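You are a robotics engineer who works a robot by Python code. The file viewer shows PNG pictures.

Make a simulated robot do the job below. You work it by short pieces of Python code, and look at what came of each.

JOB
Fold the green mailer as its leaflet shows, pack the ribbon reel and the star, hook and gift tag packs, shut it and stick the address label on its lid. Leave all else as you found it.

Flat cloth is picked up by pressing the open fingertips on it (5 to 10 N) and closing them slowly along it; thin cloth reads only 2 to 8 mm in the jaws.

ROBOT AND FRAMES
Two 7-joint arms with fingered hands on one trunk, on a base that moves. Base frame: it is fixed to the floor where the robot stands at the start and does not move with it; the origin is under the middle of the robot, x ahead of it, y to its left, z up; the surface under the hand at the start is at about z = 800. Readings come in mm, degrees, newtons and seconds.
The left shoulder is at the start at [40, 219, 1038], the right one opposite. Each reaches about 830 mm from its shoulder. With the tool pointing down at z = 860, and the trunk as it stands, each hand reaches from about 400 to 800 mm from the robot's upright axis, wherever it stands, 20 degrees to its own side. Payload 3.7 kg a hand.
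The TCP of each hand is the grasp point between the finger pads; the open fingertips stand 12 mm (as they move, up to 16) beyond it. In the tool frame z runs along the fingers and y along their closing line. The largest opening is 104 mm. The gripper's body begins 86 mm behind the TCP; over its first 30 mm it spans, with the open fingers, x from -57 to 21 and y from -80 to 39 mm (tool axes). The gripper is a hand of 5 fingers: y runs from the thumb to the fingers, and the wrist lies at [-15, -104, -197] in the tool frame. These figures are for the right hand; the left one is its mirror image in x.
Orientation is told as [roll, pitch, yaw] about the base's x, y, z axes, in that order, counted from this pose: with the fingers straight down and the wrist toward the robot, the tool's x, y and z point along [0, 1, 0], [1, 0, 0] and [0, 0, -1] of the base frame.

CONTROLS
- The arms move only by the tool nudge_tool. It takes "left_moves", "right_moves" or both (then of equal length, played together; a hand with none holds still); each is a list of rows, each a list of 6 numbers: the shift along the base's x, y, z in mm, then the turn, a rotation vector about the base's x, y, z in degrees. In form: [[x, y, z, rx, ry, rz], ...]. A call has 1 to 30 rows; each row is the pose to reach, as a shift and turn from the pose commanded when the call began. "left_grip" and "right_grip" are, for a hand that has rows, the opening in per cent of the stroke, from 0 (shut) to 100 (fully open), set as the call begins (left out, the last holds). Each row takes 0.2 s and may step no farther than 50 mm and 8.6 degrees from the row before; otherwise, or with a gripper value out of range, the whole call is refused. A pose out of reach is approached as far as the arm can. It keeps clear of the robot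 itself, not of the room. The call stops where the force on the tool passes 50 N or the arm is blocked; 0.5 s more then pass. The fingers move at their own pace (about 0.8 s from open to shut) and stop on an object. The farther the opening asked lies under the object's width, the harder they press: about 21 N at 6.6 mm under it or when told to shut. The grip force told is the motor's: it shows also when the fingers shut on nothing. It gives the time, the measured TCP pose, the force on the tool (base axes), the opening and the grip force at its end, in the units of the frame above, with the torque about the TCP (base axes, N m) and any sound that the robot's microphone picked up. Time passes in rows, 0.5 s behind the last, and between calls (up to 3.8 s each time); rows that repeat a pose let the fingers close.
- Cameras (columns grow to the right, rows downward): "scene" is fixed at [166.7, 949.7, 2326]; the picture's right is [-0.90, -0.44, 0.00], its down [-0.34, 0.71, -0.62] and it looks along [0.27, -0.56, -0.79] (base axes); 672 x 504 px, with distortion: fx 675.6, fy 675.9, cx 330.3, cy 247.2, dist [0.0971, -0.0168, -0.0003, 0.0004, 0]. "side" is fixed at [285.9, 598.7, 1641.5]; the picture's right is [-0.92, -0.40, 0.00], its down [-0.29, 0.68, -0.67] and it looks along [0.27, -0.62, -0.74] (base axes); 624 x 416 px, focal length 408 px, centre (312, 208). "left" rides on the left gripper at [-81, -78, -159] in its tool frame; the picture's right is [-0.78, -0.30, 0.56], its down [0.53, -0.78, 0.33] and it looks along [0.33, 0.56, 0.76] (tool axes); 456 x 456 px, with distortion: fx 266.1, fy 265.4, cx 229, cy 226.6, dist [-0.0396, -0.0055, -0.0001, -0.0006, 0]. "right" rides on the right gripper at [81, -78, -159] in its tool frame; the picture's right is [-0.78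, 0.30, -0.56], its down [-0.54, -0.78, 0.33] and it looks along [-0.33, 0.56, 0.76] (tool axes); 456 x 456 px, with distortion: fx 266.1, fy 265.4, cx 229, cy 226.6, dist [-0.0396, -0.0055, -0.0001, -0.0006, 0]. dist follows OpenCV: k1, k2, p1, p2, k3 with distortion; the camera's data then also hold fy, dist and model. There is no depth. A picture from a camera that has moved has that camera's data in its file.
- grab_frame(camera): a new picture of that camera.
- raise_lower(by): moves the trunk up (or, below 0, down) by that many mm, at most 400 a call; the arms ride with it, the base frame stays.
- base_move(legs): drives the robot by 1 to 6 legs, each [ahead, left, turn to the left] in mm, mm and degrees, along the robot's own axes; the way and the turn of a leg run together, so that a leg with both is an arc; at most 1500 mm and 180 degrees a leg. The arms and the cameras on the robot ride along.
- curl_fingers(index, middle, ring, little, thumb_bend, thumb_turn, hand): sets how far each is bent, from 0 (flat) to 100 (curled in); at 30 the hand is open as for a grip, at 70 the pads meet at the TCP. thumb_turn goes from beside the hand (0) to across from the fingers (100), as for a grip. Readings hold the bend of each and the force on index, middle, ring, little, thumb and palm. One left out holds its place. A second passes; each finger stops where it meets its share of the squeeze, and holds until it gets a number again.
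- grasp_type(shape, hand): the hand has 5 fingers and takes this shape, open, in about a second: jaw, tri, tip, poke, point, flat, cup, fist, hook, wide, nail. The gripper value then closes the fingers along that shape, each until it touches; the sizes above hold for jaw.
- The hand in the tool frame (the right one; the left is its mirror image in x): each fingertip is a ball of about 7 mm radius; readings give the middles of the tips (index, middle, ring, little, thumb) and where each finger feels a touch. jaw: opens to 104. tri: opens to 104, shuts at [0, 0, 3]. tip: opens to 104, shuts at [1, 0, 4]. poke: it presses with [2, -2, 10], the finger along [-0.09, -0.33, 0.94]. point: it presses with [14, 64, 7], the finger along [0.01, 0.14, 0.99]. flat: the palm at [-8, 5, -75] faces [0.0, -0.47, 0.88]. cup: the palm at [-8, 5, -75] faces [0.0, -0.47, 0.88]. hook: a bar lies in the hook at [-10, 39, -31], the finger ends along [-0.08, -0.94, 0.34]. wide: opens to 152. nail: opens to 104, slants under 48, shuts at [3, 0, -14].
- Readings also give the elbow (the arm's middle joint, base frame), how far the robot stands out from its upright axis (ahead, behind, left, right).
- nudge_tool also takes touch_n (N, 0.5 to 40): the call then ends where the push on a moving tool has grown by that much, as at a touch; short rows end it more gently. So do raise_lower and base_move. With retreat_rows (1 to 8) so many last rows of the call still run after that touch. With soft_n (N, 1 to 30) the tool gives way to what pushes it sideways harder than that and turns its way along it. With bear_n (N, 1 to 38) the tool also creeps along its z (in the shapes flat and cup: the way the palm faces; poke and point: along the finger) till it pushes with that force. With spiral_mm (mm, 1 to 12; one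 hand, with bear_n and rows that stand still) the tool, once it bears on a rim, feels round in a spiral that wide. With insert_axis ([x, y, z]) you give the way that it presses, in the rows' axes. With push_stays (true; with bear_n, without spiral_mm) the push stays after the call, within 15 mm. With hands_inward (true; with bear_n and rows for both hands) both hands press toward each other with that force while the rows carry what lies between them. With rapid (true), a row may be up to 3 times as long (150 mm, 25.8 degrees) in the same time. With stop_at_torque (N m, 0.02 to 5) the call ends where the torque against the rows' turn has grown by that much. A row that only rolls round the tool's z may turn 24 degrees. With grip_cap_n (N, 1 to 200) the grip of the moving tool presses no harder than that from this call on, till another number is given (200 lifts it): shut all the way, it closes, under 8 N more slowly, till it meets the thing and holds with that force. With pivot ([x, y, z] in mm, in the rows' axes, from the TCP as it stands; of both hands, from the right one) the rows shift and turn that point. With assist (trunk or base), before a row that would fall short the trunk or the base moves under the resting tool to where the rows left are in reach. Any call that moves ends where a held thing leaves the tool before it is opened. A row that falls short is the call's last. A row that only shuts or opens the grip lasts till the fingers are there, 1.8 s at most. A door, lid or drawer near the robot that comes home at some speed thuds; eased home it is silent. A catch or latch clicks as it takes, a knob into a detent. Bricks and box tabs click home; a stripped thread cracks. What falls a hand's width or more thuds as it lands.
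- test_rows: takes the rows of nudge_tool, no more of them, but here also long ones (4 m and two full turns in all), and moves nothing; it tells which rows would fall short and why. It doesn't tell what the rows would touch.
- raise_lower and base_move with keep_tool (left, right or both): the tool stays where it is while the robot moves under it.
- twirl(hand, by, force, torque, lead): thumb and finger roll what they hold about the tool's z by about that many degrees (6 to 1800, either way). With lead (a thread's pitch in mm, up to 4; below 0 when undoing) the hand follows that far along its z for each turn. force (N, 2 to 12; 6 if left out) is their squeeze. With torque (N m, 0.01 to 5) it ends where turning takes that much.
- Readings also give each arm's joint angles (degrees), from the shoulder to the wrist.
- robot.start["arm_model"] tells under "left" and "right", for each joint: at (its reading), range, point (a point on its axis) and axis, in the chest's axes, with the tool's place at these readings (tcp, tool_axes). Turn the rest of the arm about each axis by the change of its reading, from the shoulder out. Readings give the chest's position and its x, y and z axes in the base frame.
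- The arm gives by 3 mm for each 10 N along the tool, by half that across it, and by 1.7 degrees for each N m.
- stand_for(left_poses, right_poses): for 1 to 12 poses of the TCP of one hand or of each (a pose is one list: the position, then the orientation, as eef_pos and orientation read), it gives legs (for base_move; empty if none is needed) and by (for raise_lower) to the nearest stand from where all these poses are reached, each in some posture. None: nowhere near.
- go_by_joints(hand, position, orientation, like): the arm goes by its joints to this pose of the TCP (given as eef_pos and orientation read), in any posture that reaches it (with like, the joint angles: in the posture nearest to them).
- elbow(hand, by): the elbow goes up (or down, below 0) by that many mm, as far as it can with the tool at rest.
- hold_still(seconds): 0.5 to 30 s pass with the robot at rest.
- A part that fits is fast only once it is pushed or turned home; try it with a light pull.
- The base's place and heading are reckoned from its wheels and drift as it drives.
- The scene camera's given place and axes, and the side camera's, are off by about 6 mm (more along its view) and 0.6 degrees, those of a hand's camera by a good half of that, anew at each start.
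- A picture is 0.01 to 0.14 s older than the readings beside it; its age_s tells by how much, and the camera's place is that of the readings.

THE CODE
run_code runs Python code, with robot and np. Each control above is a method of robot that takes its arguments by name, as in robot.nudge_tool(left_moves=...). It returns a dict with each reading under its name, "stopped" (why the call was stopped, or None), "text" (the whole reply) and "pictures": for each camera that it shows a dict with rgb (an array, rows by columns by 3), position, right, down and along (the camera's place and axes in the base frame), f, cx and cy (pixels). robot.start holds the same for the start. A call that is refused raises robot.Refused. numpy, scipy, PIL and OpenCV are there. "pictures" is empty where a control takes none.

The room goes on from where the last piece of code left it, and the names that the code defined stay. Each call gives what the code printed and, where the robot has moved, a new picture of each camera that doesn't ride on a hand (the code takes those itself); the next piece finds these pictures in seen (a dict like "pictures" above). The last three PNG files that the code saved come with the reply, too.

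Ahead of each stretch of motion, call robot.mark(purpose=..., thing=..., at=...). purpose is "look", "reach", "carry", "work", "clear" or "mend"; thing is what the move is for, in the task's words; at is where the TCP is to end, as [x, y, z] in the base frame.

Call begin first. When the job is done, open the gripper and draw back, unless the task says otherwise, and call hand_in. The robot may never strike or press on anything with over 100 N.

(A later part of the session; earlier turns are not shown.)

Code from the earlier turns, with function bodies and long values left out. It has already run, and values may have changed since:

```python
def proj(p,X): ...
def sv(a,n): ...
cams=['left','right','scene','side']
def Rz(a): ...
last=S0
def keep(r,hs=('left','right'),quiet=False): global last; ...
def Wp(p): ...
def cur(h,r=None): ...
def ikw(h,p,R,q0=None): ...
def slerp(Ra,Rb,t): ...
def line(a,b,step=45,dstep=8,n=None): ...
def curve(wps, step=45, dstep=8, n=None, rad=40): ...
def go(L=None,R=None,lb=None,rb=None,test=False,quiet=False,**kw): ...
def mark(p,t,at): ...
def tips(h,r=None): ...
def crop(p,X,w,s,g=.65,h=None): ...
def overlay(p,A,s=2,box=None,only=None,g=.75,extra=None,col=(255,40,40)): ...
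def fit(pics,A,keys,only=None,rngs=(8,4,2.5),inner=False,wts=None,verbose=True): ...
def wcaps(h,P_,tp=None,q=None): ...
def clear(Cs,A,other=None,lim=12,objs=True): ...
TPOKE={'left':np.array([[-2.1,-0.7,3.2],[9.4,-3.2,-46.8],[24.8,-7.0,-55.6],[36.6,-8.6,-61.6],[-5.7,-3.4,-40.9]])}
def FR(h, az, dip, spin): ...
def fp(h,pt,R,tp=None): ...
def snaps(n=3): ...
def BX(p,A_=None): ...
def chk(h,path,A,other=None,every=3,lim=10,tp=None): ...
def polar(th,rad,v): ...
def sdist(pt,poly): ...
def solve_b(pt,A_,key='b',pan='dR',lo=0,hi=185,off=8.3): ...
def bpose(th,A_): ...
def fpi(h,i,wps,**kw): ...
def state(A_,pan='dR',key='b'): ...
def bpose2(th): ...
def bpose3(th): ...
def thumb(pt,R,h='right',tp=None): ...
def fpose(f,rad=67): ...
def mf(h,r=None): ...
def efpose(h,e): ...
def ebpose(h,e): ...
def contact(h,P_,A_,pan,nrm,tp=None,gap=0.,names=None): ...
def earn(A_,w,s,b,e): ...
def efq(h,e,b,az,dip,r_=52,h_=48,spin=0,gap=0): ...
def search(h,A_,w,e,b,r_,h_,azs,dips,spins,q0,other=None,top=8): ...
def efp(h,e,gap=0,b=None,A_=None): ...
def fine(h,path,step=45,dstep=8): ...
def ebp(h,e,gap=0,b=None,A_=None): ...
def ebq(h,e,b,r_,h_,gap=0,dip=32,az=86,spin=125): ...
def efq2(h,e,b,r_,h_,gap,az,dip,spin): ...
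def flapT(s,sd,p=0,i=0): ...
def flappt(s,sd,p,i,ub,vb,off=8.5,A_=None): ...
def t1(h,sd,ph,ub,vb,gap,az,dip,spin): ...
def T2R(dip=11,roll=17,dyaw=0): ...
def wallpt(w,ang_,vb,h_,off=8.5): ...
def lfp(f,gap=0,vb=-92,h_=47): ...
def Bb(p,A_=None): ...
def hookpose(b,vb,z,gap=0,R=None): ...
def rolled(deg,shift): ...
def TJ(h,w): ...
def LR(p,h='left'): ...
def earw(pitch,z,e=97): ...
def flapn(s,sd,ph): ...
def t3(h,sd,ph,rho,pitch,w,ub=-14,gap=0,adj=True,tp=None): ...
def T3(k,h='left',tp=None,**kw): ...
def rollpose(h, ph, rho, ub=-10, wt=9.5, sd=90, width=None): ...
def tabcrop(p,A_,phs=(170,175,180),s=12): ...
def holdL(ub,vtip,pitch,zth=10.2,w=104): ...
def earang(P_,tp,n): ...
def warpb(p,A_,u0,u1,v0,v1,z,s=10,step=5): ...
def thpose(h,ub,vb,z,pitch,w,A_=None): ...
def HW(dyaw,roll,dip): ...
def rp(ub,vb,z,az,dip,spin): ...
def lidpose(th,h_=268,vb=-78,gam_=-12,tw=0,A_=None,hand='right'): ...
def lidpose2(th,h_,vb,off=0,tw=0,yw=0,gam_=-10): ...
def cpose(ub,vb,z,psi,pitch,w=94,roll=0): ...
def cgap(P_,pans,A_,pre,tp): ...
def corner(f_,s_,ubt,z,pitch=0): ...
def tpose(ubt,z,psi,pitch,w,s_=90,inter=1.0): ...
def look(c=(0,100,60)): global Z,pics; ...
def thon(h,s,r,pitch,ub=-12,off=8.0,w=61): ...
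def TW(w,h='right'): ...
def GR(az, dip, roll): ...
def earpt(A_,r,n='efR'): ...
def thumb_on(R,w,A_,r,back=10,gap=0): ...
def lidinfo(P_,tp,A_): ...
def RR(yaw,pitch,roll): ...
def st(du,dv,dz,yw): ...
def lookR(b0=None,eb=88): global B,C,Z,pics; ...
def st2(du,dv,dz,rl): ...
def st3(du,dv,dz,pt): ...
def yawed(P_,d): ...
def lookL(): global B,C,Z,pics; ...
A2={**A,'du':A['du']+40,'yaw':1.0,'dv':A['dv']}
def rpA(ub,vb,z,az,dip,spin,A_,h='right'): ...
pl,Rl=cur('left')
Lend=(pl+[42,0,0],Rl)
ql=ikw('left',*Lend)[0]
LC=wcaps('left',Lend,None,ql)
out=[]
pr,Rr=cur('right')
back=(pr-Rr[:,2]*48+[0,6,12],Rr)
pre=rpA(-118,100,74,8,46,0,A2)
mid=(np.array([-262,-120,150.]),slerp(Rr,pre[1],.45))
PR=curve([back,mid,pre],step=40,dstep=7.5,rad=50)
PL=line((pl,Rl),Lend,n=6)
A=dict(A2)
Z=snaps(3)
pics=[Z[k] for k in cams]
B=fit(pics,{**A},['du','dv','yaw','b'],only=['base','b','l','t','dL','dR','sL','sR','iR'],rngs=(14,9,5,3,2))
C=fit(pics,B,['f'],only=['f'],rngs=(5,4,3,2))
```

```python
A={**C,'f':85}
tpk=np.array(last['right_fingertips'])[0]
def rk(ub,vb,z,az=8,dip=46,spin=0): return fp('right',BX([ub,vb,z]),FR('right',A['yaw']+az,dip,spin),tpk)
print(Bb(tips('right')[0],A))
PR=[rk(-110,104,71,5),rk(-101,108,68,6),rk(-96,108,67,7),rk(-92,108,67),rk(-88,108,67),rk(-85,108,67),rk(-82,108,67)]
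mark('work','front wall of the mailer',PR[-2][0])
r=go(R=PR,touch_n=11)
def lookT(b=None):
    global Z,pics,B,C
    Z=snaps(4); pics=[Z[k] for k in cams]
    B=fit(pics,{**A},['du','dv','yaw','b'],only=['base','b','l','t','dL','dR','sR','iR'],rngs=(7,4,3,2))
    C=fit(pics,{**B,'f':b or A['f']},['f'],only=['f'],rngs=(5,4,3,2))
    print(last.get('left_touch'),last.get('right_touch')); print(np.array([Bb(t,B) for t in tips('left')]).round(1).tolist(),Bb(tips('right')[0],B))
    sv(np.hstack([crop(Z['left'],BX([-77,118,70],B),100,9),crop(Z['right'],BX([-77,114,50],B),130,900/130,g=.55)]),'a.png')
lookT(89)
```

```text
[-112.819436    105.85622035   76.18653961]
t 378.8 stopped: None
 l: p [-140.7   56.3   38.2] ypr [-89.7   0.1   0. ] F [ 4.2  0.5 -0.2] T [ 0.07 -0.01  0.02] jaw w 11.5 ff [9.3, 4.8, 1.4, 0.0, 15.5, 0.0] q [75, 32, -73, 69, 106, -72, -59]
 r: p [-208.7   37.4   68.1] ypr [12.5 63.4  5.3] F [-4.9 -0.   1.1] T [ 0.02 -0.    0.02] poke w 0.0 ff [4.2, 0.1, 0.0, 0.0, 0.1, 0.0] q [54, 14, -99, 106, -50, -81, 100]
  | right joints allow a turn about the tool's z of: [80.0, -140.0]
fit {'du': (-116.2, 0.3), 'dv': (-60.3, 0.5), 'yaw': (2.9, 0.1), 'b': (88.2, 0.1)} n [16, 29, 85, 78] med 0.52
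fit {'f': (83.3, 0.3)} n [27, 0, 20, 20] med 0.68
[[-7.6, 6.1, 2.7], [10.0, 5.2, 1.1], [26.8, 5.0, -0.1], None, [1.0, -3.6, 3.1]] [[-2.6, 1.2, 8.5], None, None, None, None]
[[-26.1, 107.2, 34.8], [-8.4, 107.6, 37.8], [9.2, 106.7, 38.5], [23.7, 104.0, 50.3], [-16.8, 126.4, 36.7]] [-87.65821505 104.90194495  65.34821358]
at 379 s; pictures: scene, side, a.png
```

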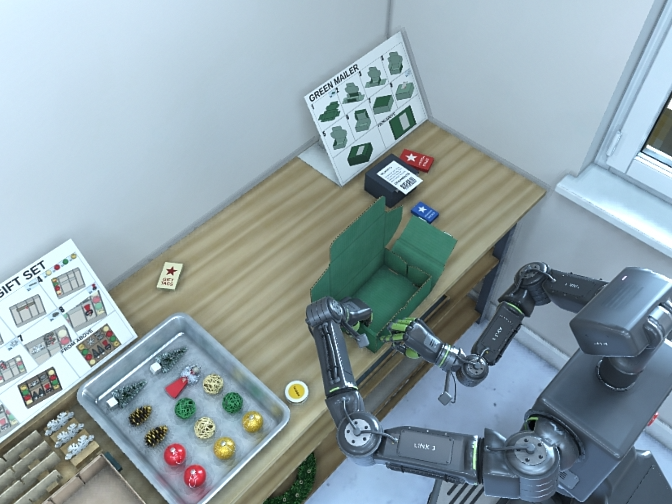

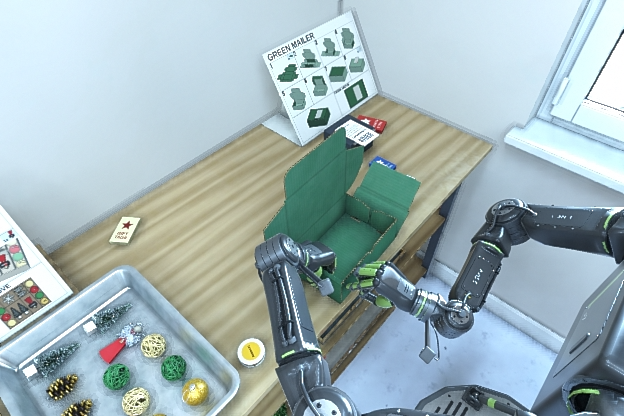

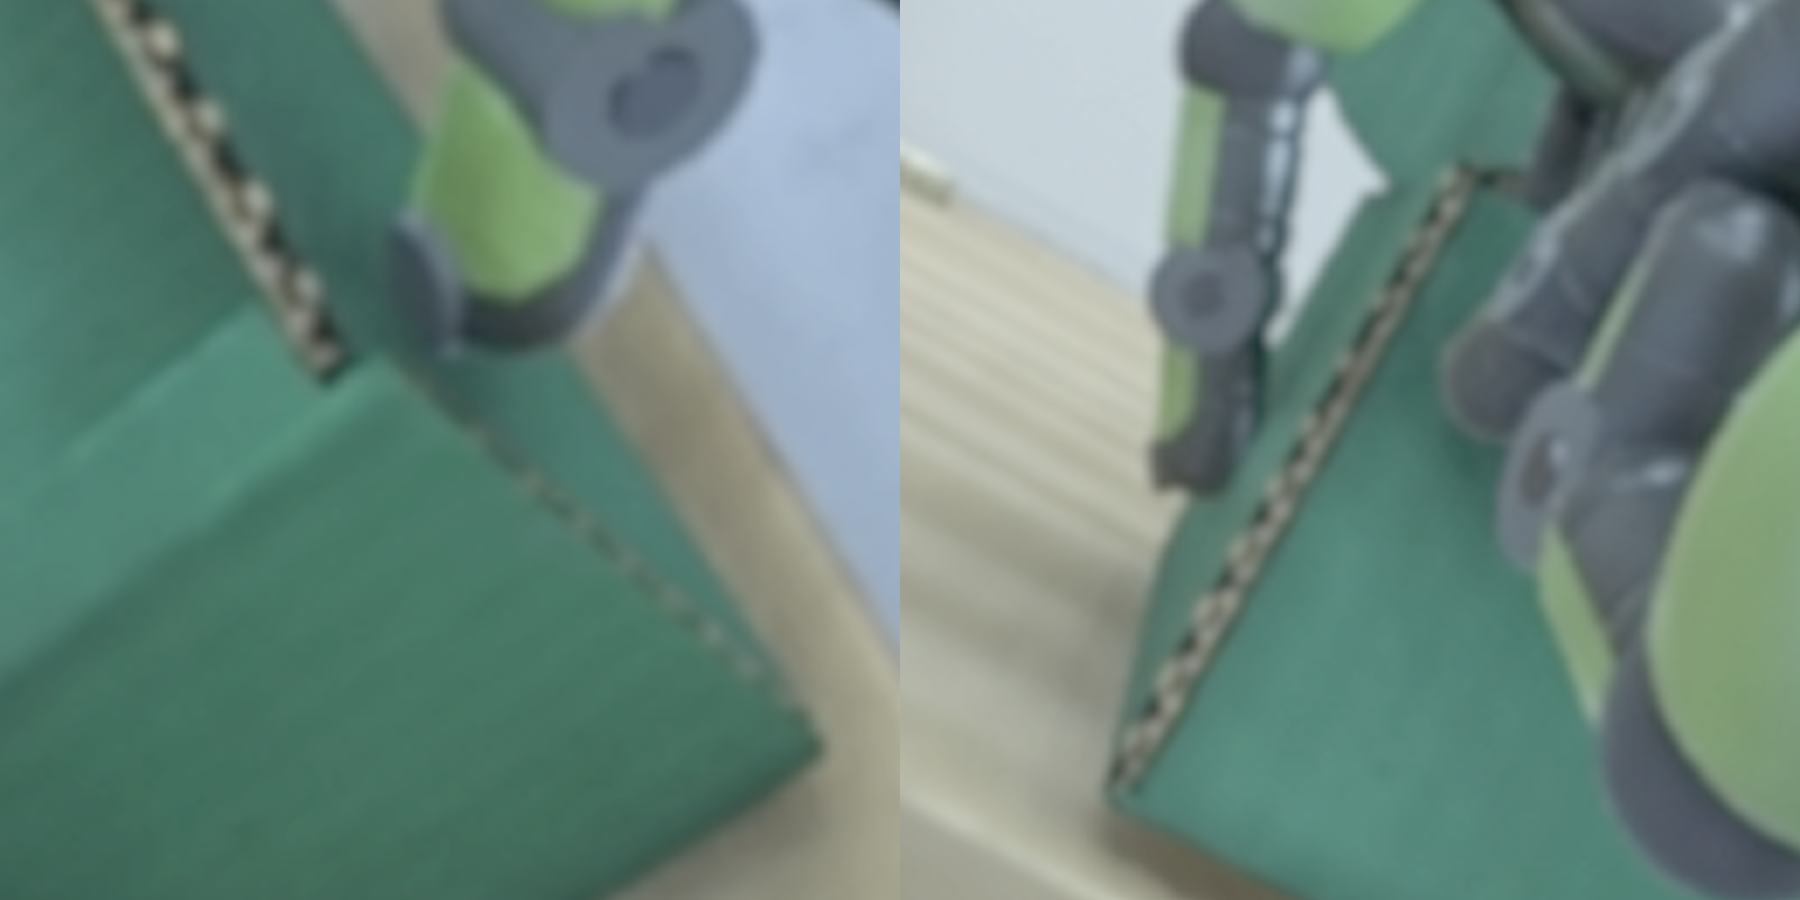

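```python
p0,R0_=cur('left')
mark('work','tabs of the left inner wall',p0+[0,0,-5])
r=go(L=[(p0,R0_)]*7,bear_n=26)
print(r['text'][-400:]); print([k for k in r if 'sound' in k or 'hear' in k])
lookT(90)
```

```text
t 380.4 stopped: None
 l: p [-139.7   57.5   29.8] ypr [-89.7   0.8   0.8] F [ 0.4  6.9 24.2] T [-0.02 -0.02 -0.04] jaw w 13.8 ff [10.6, 4.0, 2.6, 0.1, 23.3, 0.0] q [73, 32, -72, 68, 105, -71, -60]
 r: p [-210.7   38.4   67.2] ypr [12.7 63.2  4.9] F [-4.1 -1.2 -1.7] T [-0.03  0.01 -0.01] poke w 0.0 ff [4.8, 0.1, 0.0, 0.1, 0.1, 0.1] q [54, 14, -99, 105, -50, -81, 100]
  | left joints allow a turn about the tool's z of: [50.0, -220.0]
 13.6, -98.9, 105.2, -50.3, -80.8, 100.1]
right_elbow: [109.9, -159.9, 905.8]
left joints allow a turn about the tool's z of: [50.0, -220.0]
trunk travel left (down, up): [-329.0, 142.0]
robot x, y, heading: [-83.5, 190.7, -18.4]
stands out: [612.0, 386.0, 446.0, 330.0]
chest position: [-81.6, 192.2, 1091.5]
chest axes: [[0.9495, -0.3137, 0.0013], [0.3137, 0.9495, -0.0011], [-0.0009, 0.0015, 1.0]]
[]
fit {'du': (-115.8, 0.4), 'dv': (-59.2, 0.5), 'yaw': (2.9, 0.2), 'b': (88.7, 0.1)} n [17, 36, 91, 82] med 0.51
fit {'f': (86.3, 0.6)} n [21, 7, 19, 16] med 0.56
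[[-6.0, 7.2, 2.3], [11.0, 6.4, 1.4], [26.7, 5.4, -1.0], None, [1.1, -3.5, 1.3]] [[-3.3, 3.5, 9.7], None, None, None, None]
[[-25.0, 107.2, 27.5], [-7.3, 106.7, 28.5], [9.2, 106.1, 32.0], [24.1, 104.2, 42.7], [-17.4, 126.3, 29.0]] [-87.88849058 104.74816933  66.37295237]
at 380 s; pictures: scene, side, a.png
```

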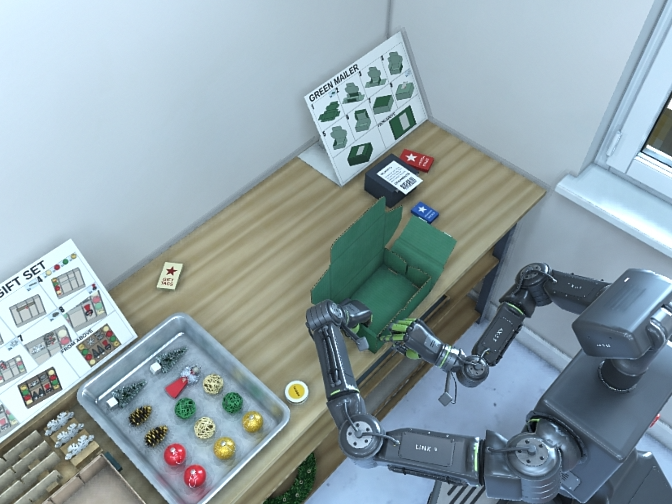

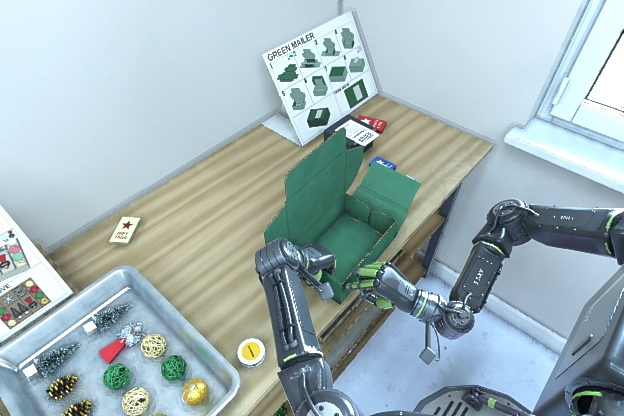

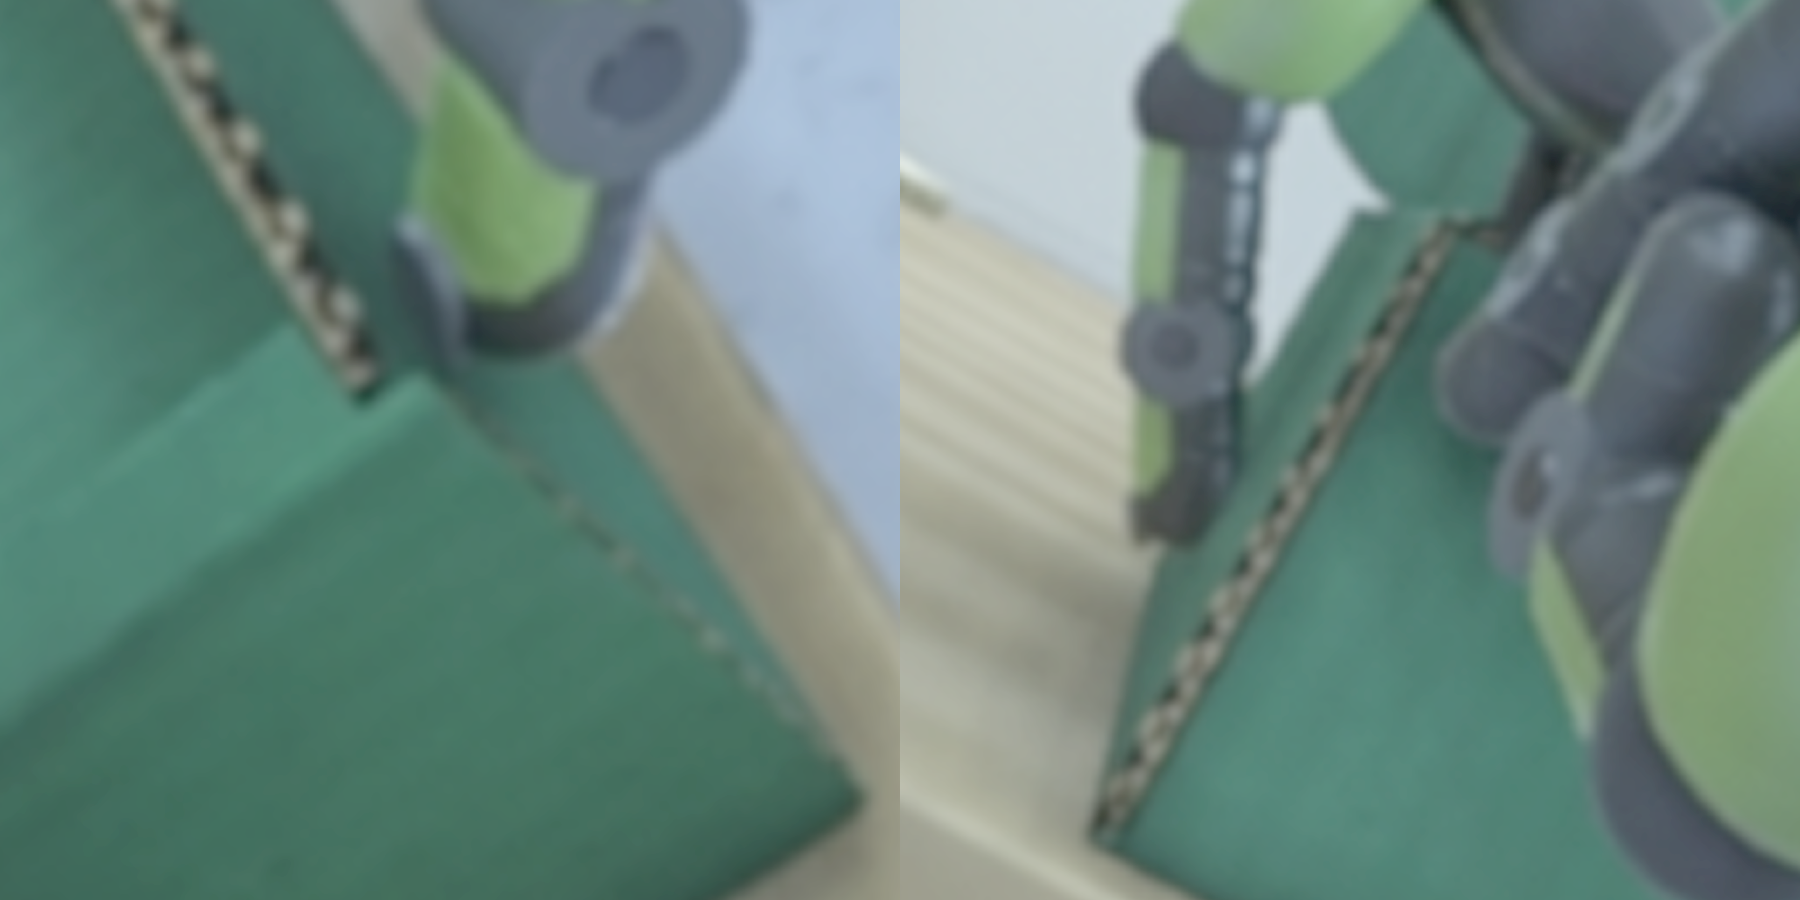

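```python
A={**B,'f':90,'sL':93}
tpk=np.array([2.1,1.5,3.7])
print(last['right_fingertips'][0])
PR=[rk(-93,105,72,8),rk(-92,108,86,8),rk(-80,111,95,8),rk(-64,112.5,93,8)]
pl,Rl=cur('left')
PL=[(pl+[0,.5,0.5],Rl),(pl+[0,1.5,1],Rl),(pl+[0,2,1.5],Rl),(pl+[0,2,1.5],Rl)]
mark('reach','top of the left double wall',PR[-1][0])
r=go(R=PR,L=PL)
lookT(90)
sv(np.hstack([crop(Z['side'],BX([-60,114,78],B),70,12),crop(Z['scene'],BX([-60,114,78],B),70,12)]),'b.png')
```

```text
[1.9, 0.3, 2.6]
t 382.3 stopped: None
 l: p [-139.6   57.8   29.8] ypr [-89.7   0.8   0.6] F [-0.8  4.1 22.8] T [-0.04 -0.06 -0.05] jaw w 13.7 ff [10.7, 4.6, 2.8, 0.0, 21.6, 0.1] q [73, 32, -72, 68, 106, -72, -60]
 r: p [-184.3   46.5   92.6] ypr [10.7 63.3  5.7] F [-0.5  0.7  0.1] T [ 0.01 -0.01 -0.01] poke w 0.0 ff [0.1, 0.0, 0.0, 0.0, 0.0, 0.0] q [56, 12, -95, 103, -46, -79, 98]
  | left joints allow a turn about the tool's z of: [50.0, -90.0]
  | right joints allow a turn about the tool's z of: [70.0, -140.0]
fit {'du': (-116.0, 0.5), 'dv': (-58.7, 0.5), 'yaw': (3.0, 0.2), 'b': (88.7, 0.2)} n [9, 26, 88, 79] med 0.5
fit {'f': (74.2, 0.4)} n [3, 0, 30, 28] med 0.53
[[-6.1, 6.5, 1.6], [10.7, 6.5, 2.1], [27.3, 5.5, -1.4], None, [0.4, -1.8, 1.1]] None
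[[-24.6, 107.1, 27.5], [-6.9, 106.6, 28.5], [9.6, 106.0, 31.9], [24.5, 104.0, 42.5], [-17.8, 124.5, 28.5]] [-60.77189762 111.00388559  91.79034812]
at 382 s; pictures: scene, side, a.png, b.png
```

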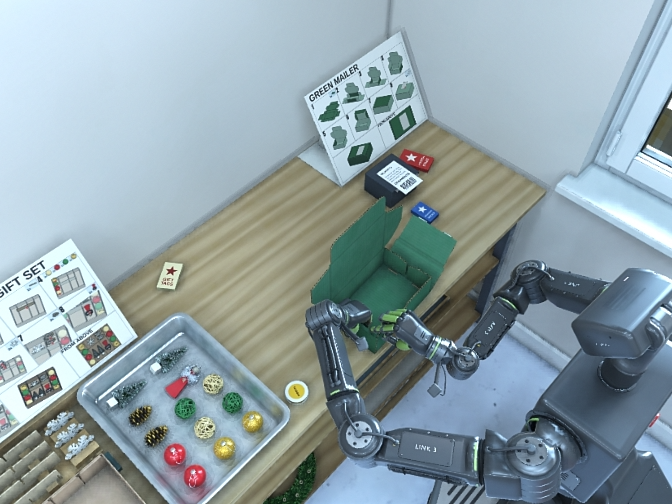

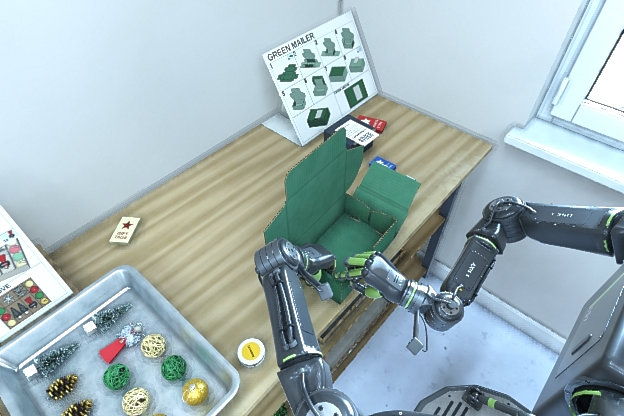

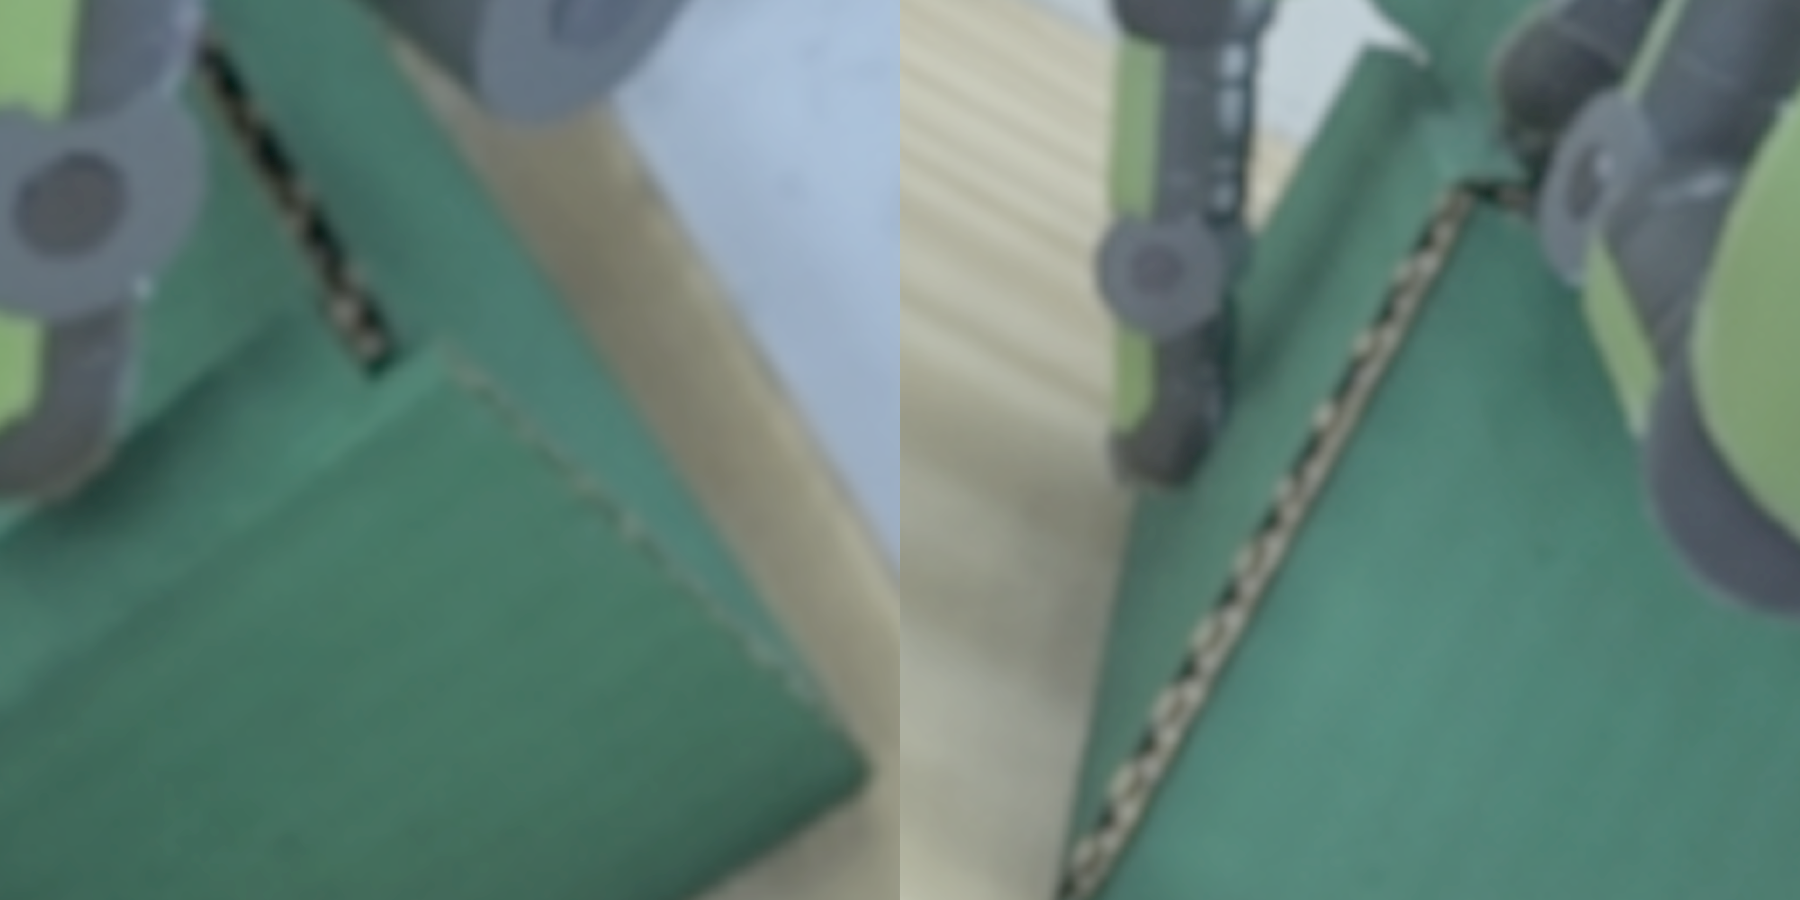

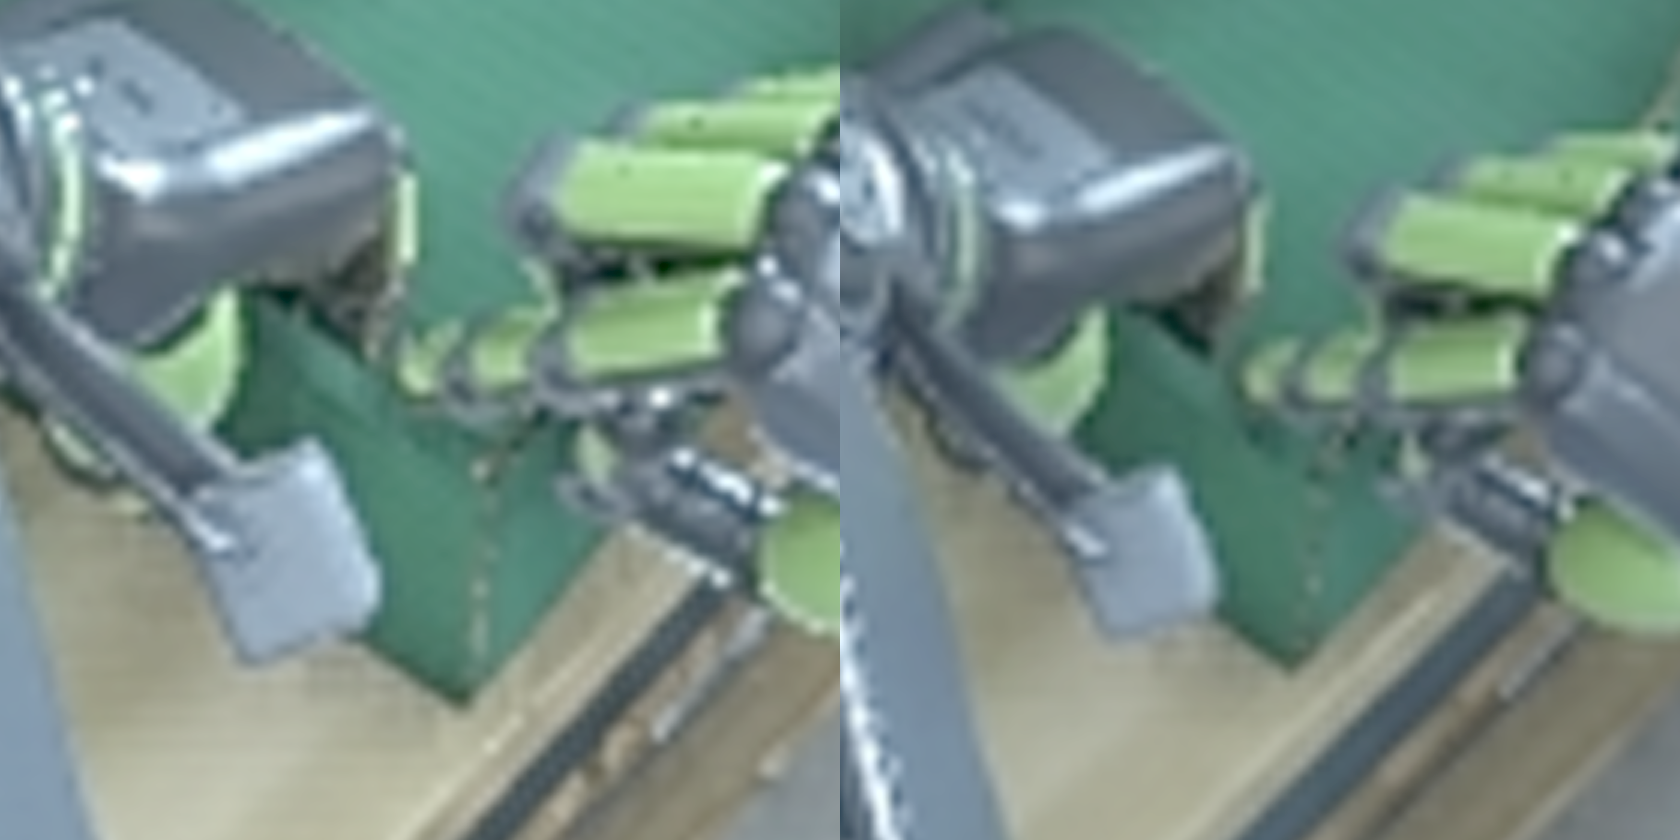

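```python
C={**B,'f':90,'sL':92,'pL':90,'iL':90}
def ov(p,X,w,s,A_,only,extra=None,g=.6):
    uv=proj(p,Wp(X)); x0,y0=int(uv[0]-w/2),int(uv[1]-w/2); return overlay(p,A_,s,(x0,y0,x0+w,y0+w),only=only,extra=extra,g=g)
t_=tips('right')[0]; ex=[t_,t_-[0,0,7],t_-[0,0,12]]
sv(np.hstack([ov(Z['left'],BX([-68,114,78],B),75,12,C,['sL','pL','f'],ex),ov(Z['right'],BX([-70,114,72],B),75,12,C,['sL','pL','f'],ex)]),'a.png')
```

```text
at 382 s; pictures: a.png
```

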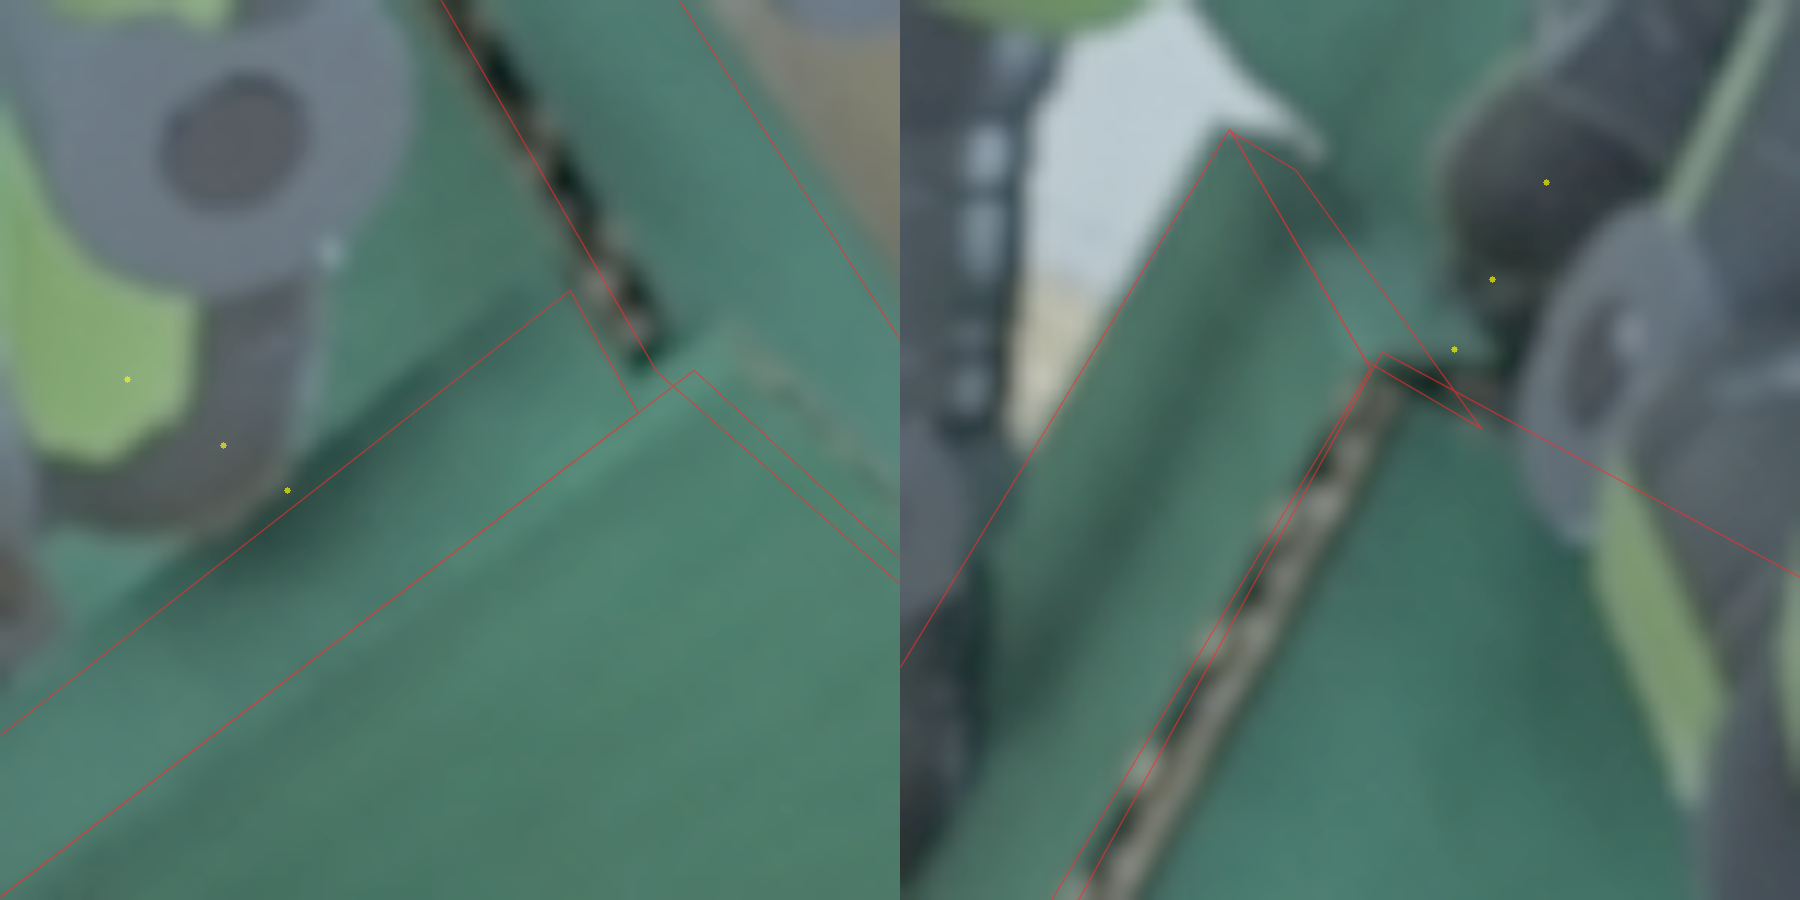

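```python
p0,R0r=cur('right'); Ry_=Rz(A['yaw'])
PR=[(p0+Ry_@[0,1.5,-z],R0r) for z in (2,4,6,8,10,12,14,16,18,20)]
mark('work','tabs of the left inner wall',PR[4][0])
r=go(R=PR,touch_n=22)
lookT(90)
C={**B,'f':90,'sL':92,'pL':90,'iL':90}
sv(np.hstack([ov(Z['left'],BX([-68,114,78],B),75,12,C,['sL','pL','f']),ov(Z['right'],BX([-70,114,72],B),75,12,C,['sL','pL','f'])]),'b.png')
```

```text
t 384.8 stopped: None
 l: p [-141.4   58.4   29.5] ypr [-89.8   0.8   0.8] F [ 2.3  2.9 19.6] T [-0.04 -0.05 -0.04] jaw w 14.1 ff [10.6, 4.7, 2.9, 0.0, 21.8, 0.0] q [73, 32, -72, 68, 106, -72, -60]
 r: p [-186.2   47.9   82.5] ypr [10.3 64.3  6.5] F [-2.1  0.6 16.2] T [ 0.06 -0.08  0.03] poke w 0.0 ff [15.4, 0.1, 0.0, 0.0, 0.0, 0.0] q [55, 11, -97, 101, -49, -79, 101]
  | right joints allow a turn about the tool's z of: [70.0, -140.0]
  | heard: click, click
fit {'du': (-115.5, 0.6), 'dv': (-59.4, 0.6), 'yaw': (2.9, 0.2), 'b': (88.8, 0.2)} n [15, 32, 86, 80] med 0.59
fit {'f': (74.0, 0.4)} n [3, 2, 29, 27] med 0.7
[[-5.8, 7.6, 1.5], [11.0, 6.9, 1.8], [28.3, 5.4, 0.0], None, [0.6, -2.3, -0.6]] [[1.4, 1.5, 6.1], None, None, None, None]
[[-26.9, 107.3, 26.2], [-10.0, 106.6, 27.8], [7.5, 107.3, 30.3], [22.2, 105.4, 42.4], [-18.0, 126.3, 29.3]] [-60.30632665 112.55107411  85.1712683 ]
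at 385 s; pictures: scene, side, a.png, b.png
```

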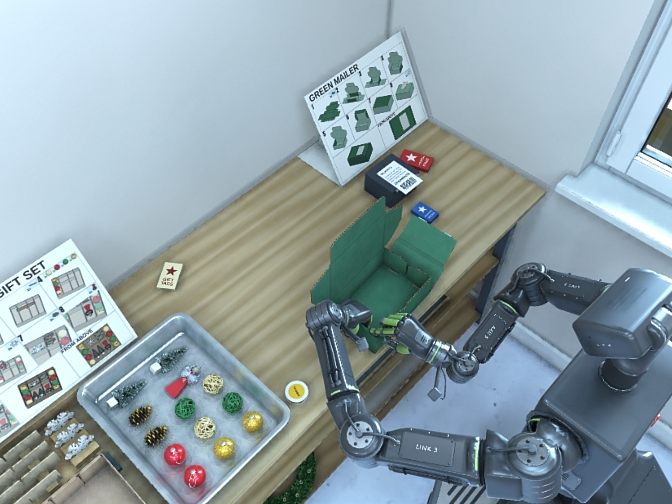

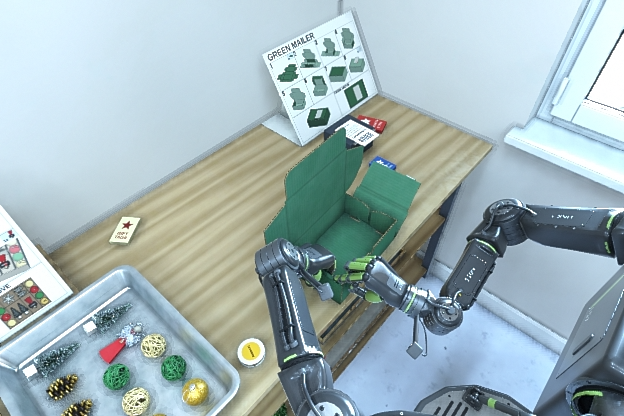

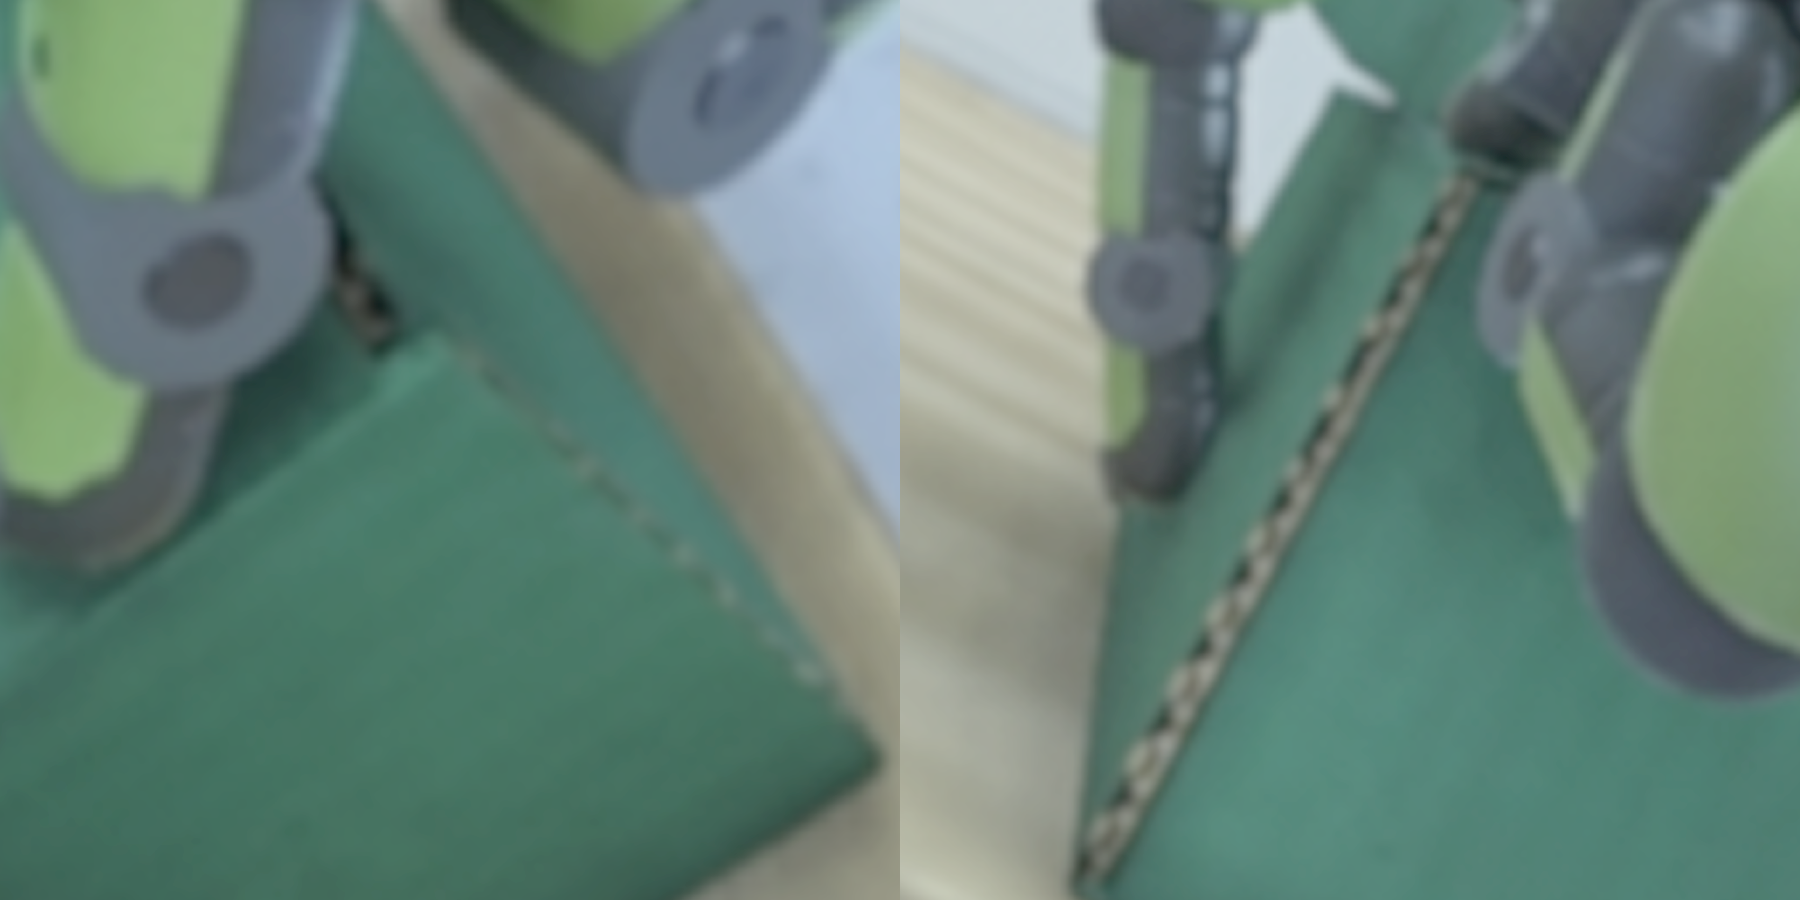

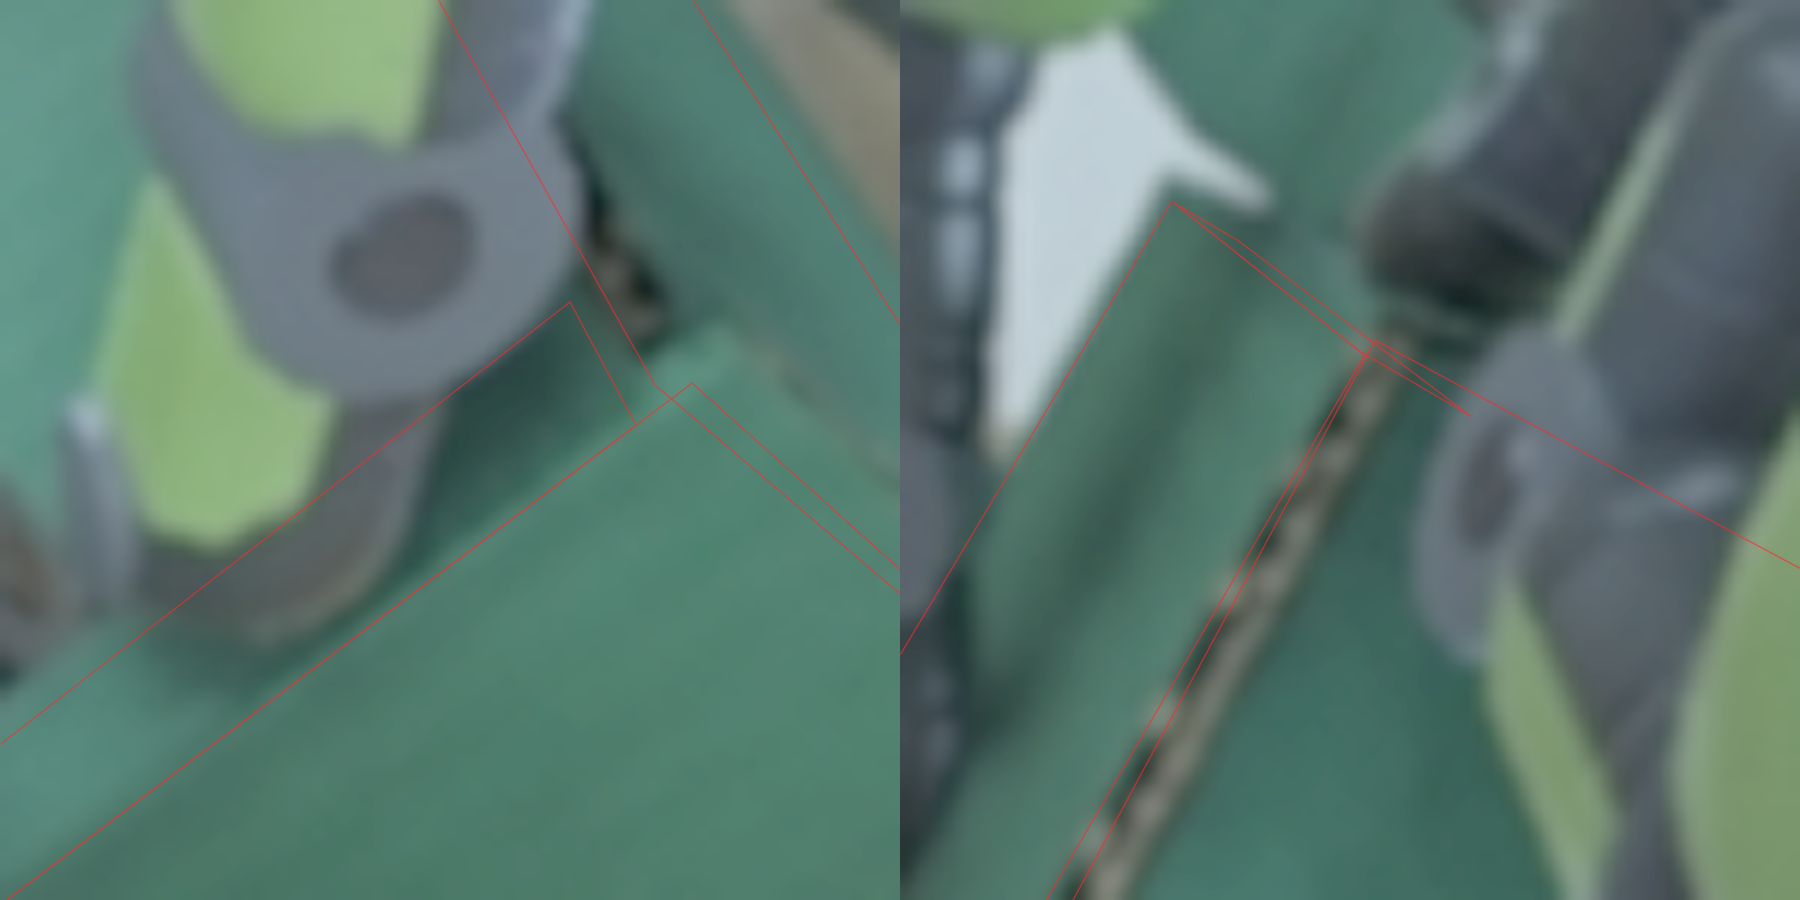

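```python
A={**B,'f':90,'sL':91,'pL':88,'iL':92,'b':89}
pl,Rl=cur('left'); pr,Rr=cur('right')
mark('clear','left double wall of the mailer',pl+[0,0,85])
PL=[(pl+[0,0,1],Rl),(pl+[0,0,3],Rl),(pl+[0,0,6],Rl),(pl+[0,0,30],Rl),(pl+[0,0,62],Rl),(pl+[0,2,92],Rl)]
PR=[(pr,Rr),(pr,Rr),(pr,Rr),(pr+[0,0,8],Rr),(pr+[-8,-3,25],Rr),(pr+[-28,-18,42],Rr)]
r=go(L=PL,R=PR,left_grip=28)
Z=snaps(4); pics=[Z[k] for k in cams]
B=fit(pics,{**A},['du','dv','yaw','b'],only=['base','b','l','t','dL','dR','sR','iR','sL'],rngs=(7,4,3,2))
C=fit(pics,B,['f','sL'],only=['f','sL'],rngs=(4,3,2))
sv(np.hstack([overlay(Z['right'],C,2,only=['f','base','b','dR','sL']),overlay(Z['left'],C,2,only=['f','base','b','dR','sL','efR','ebR'])]),'b.png')
sv(np.hstack([crop(Z['left'],BX([-60,118,60],B),110,8),crop(Z['side'],BX([0,0,50],B),150,880/150)]),'a.png')
```

```text
t 387.1 stopped: None
 l: p [-141.5   59.9  106.9] ypr [-90.    0.2  -0. ] F [-0.6  0.6  0. ] T [-0.02 -0.04 -0.01] jaw w 30.3 ff [0.0, 0.0, 0.1, 0.0, 0.0, 0.0] q [80, 33, -69, 71, 107, -79, -54]
 r: p [-212.6   28.   116. ] ypr [10.8 63.4  5.6] F [-0.3 -0.2 -0.3] T [ 0.04 -0.02  0.  ] poke w 0.0 ff [0.0, 0.0, 0.0, 0.1, 0.0, 0.0] q [57, 15, -96, 113, -46, -84, 93]
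  | left joints allow a turn about the tool's z of: [60.0, -230.0]
  | right joints allow a turn about the tool's z of: [80.0, -150.0]
fit {'du': (-122.2, 0.4), 'dv': (-60.4, 0.2), 'yaw': (5.0, 0.1), 'b': (88.7, 0.1)} n [36, 35, 92, 92] med 0.48
fit {'f': (76.4, 0.3), 'sL': (87.0, 0.9)} n [7, 25, 37, 38] med 0.39
Traceback (most recent call last):
  File "code238", line 11, in <module>
    sv(np.hstack([crop(Z['left'],BX([-60,118,60],B),110,8),crop(Z['side'],BX([0,0,50],B),150,880/150)]),'a.png')
       ~~~~~~~~~^^^^^^^^^^^^^^^^^^^^^^^^^^^^^^^^^^^^^^^^^^^^^^^^^^^^^^^^^^^^^^^^^^^^^^^^^^^^^^^^^^^^^^^
ValueError: all the input array dimensions except for the concatenation axis must match exactly, but along dimension 0, the array at index 0 has size 880 and the array at index 1 has size 879
at 387 s; pictures: scene, side, b.png
```

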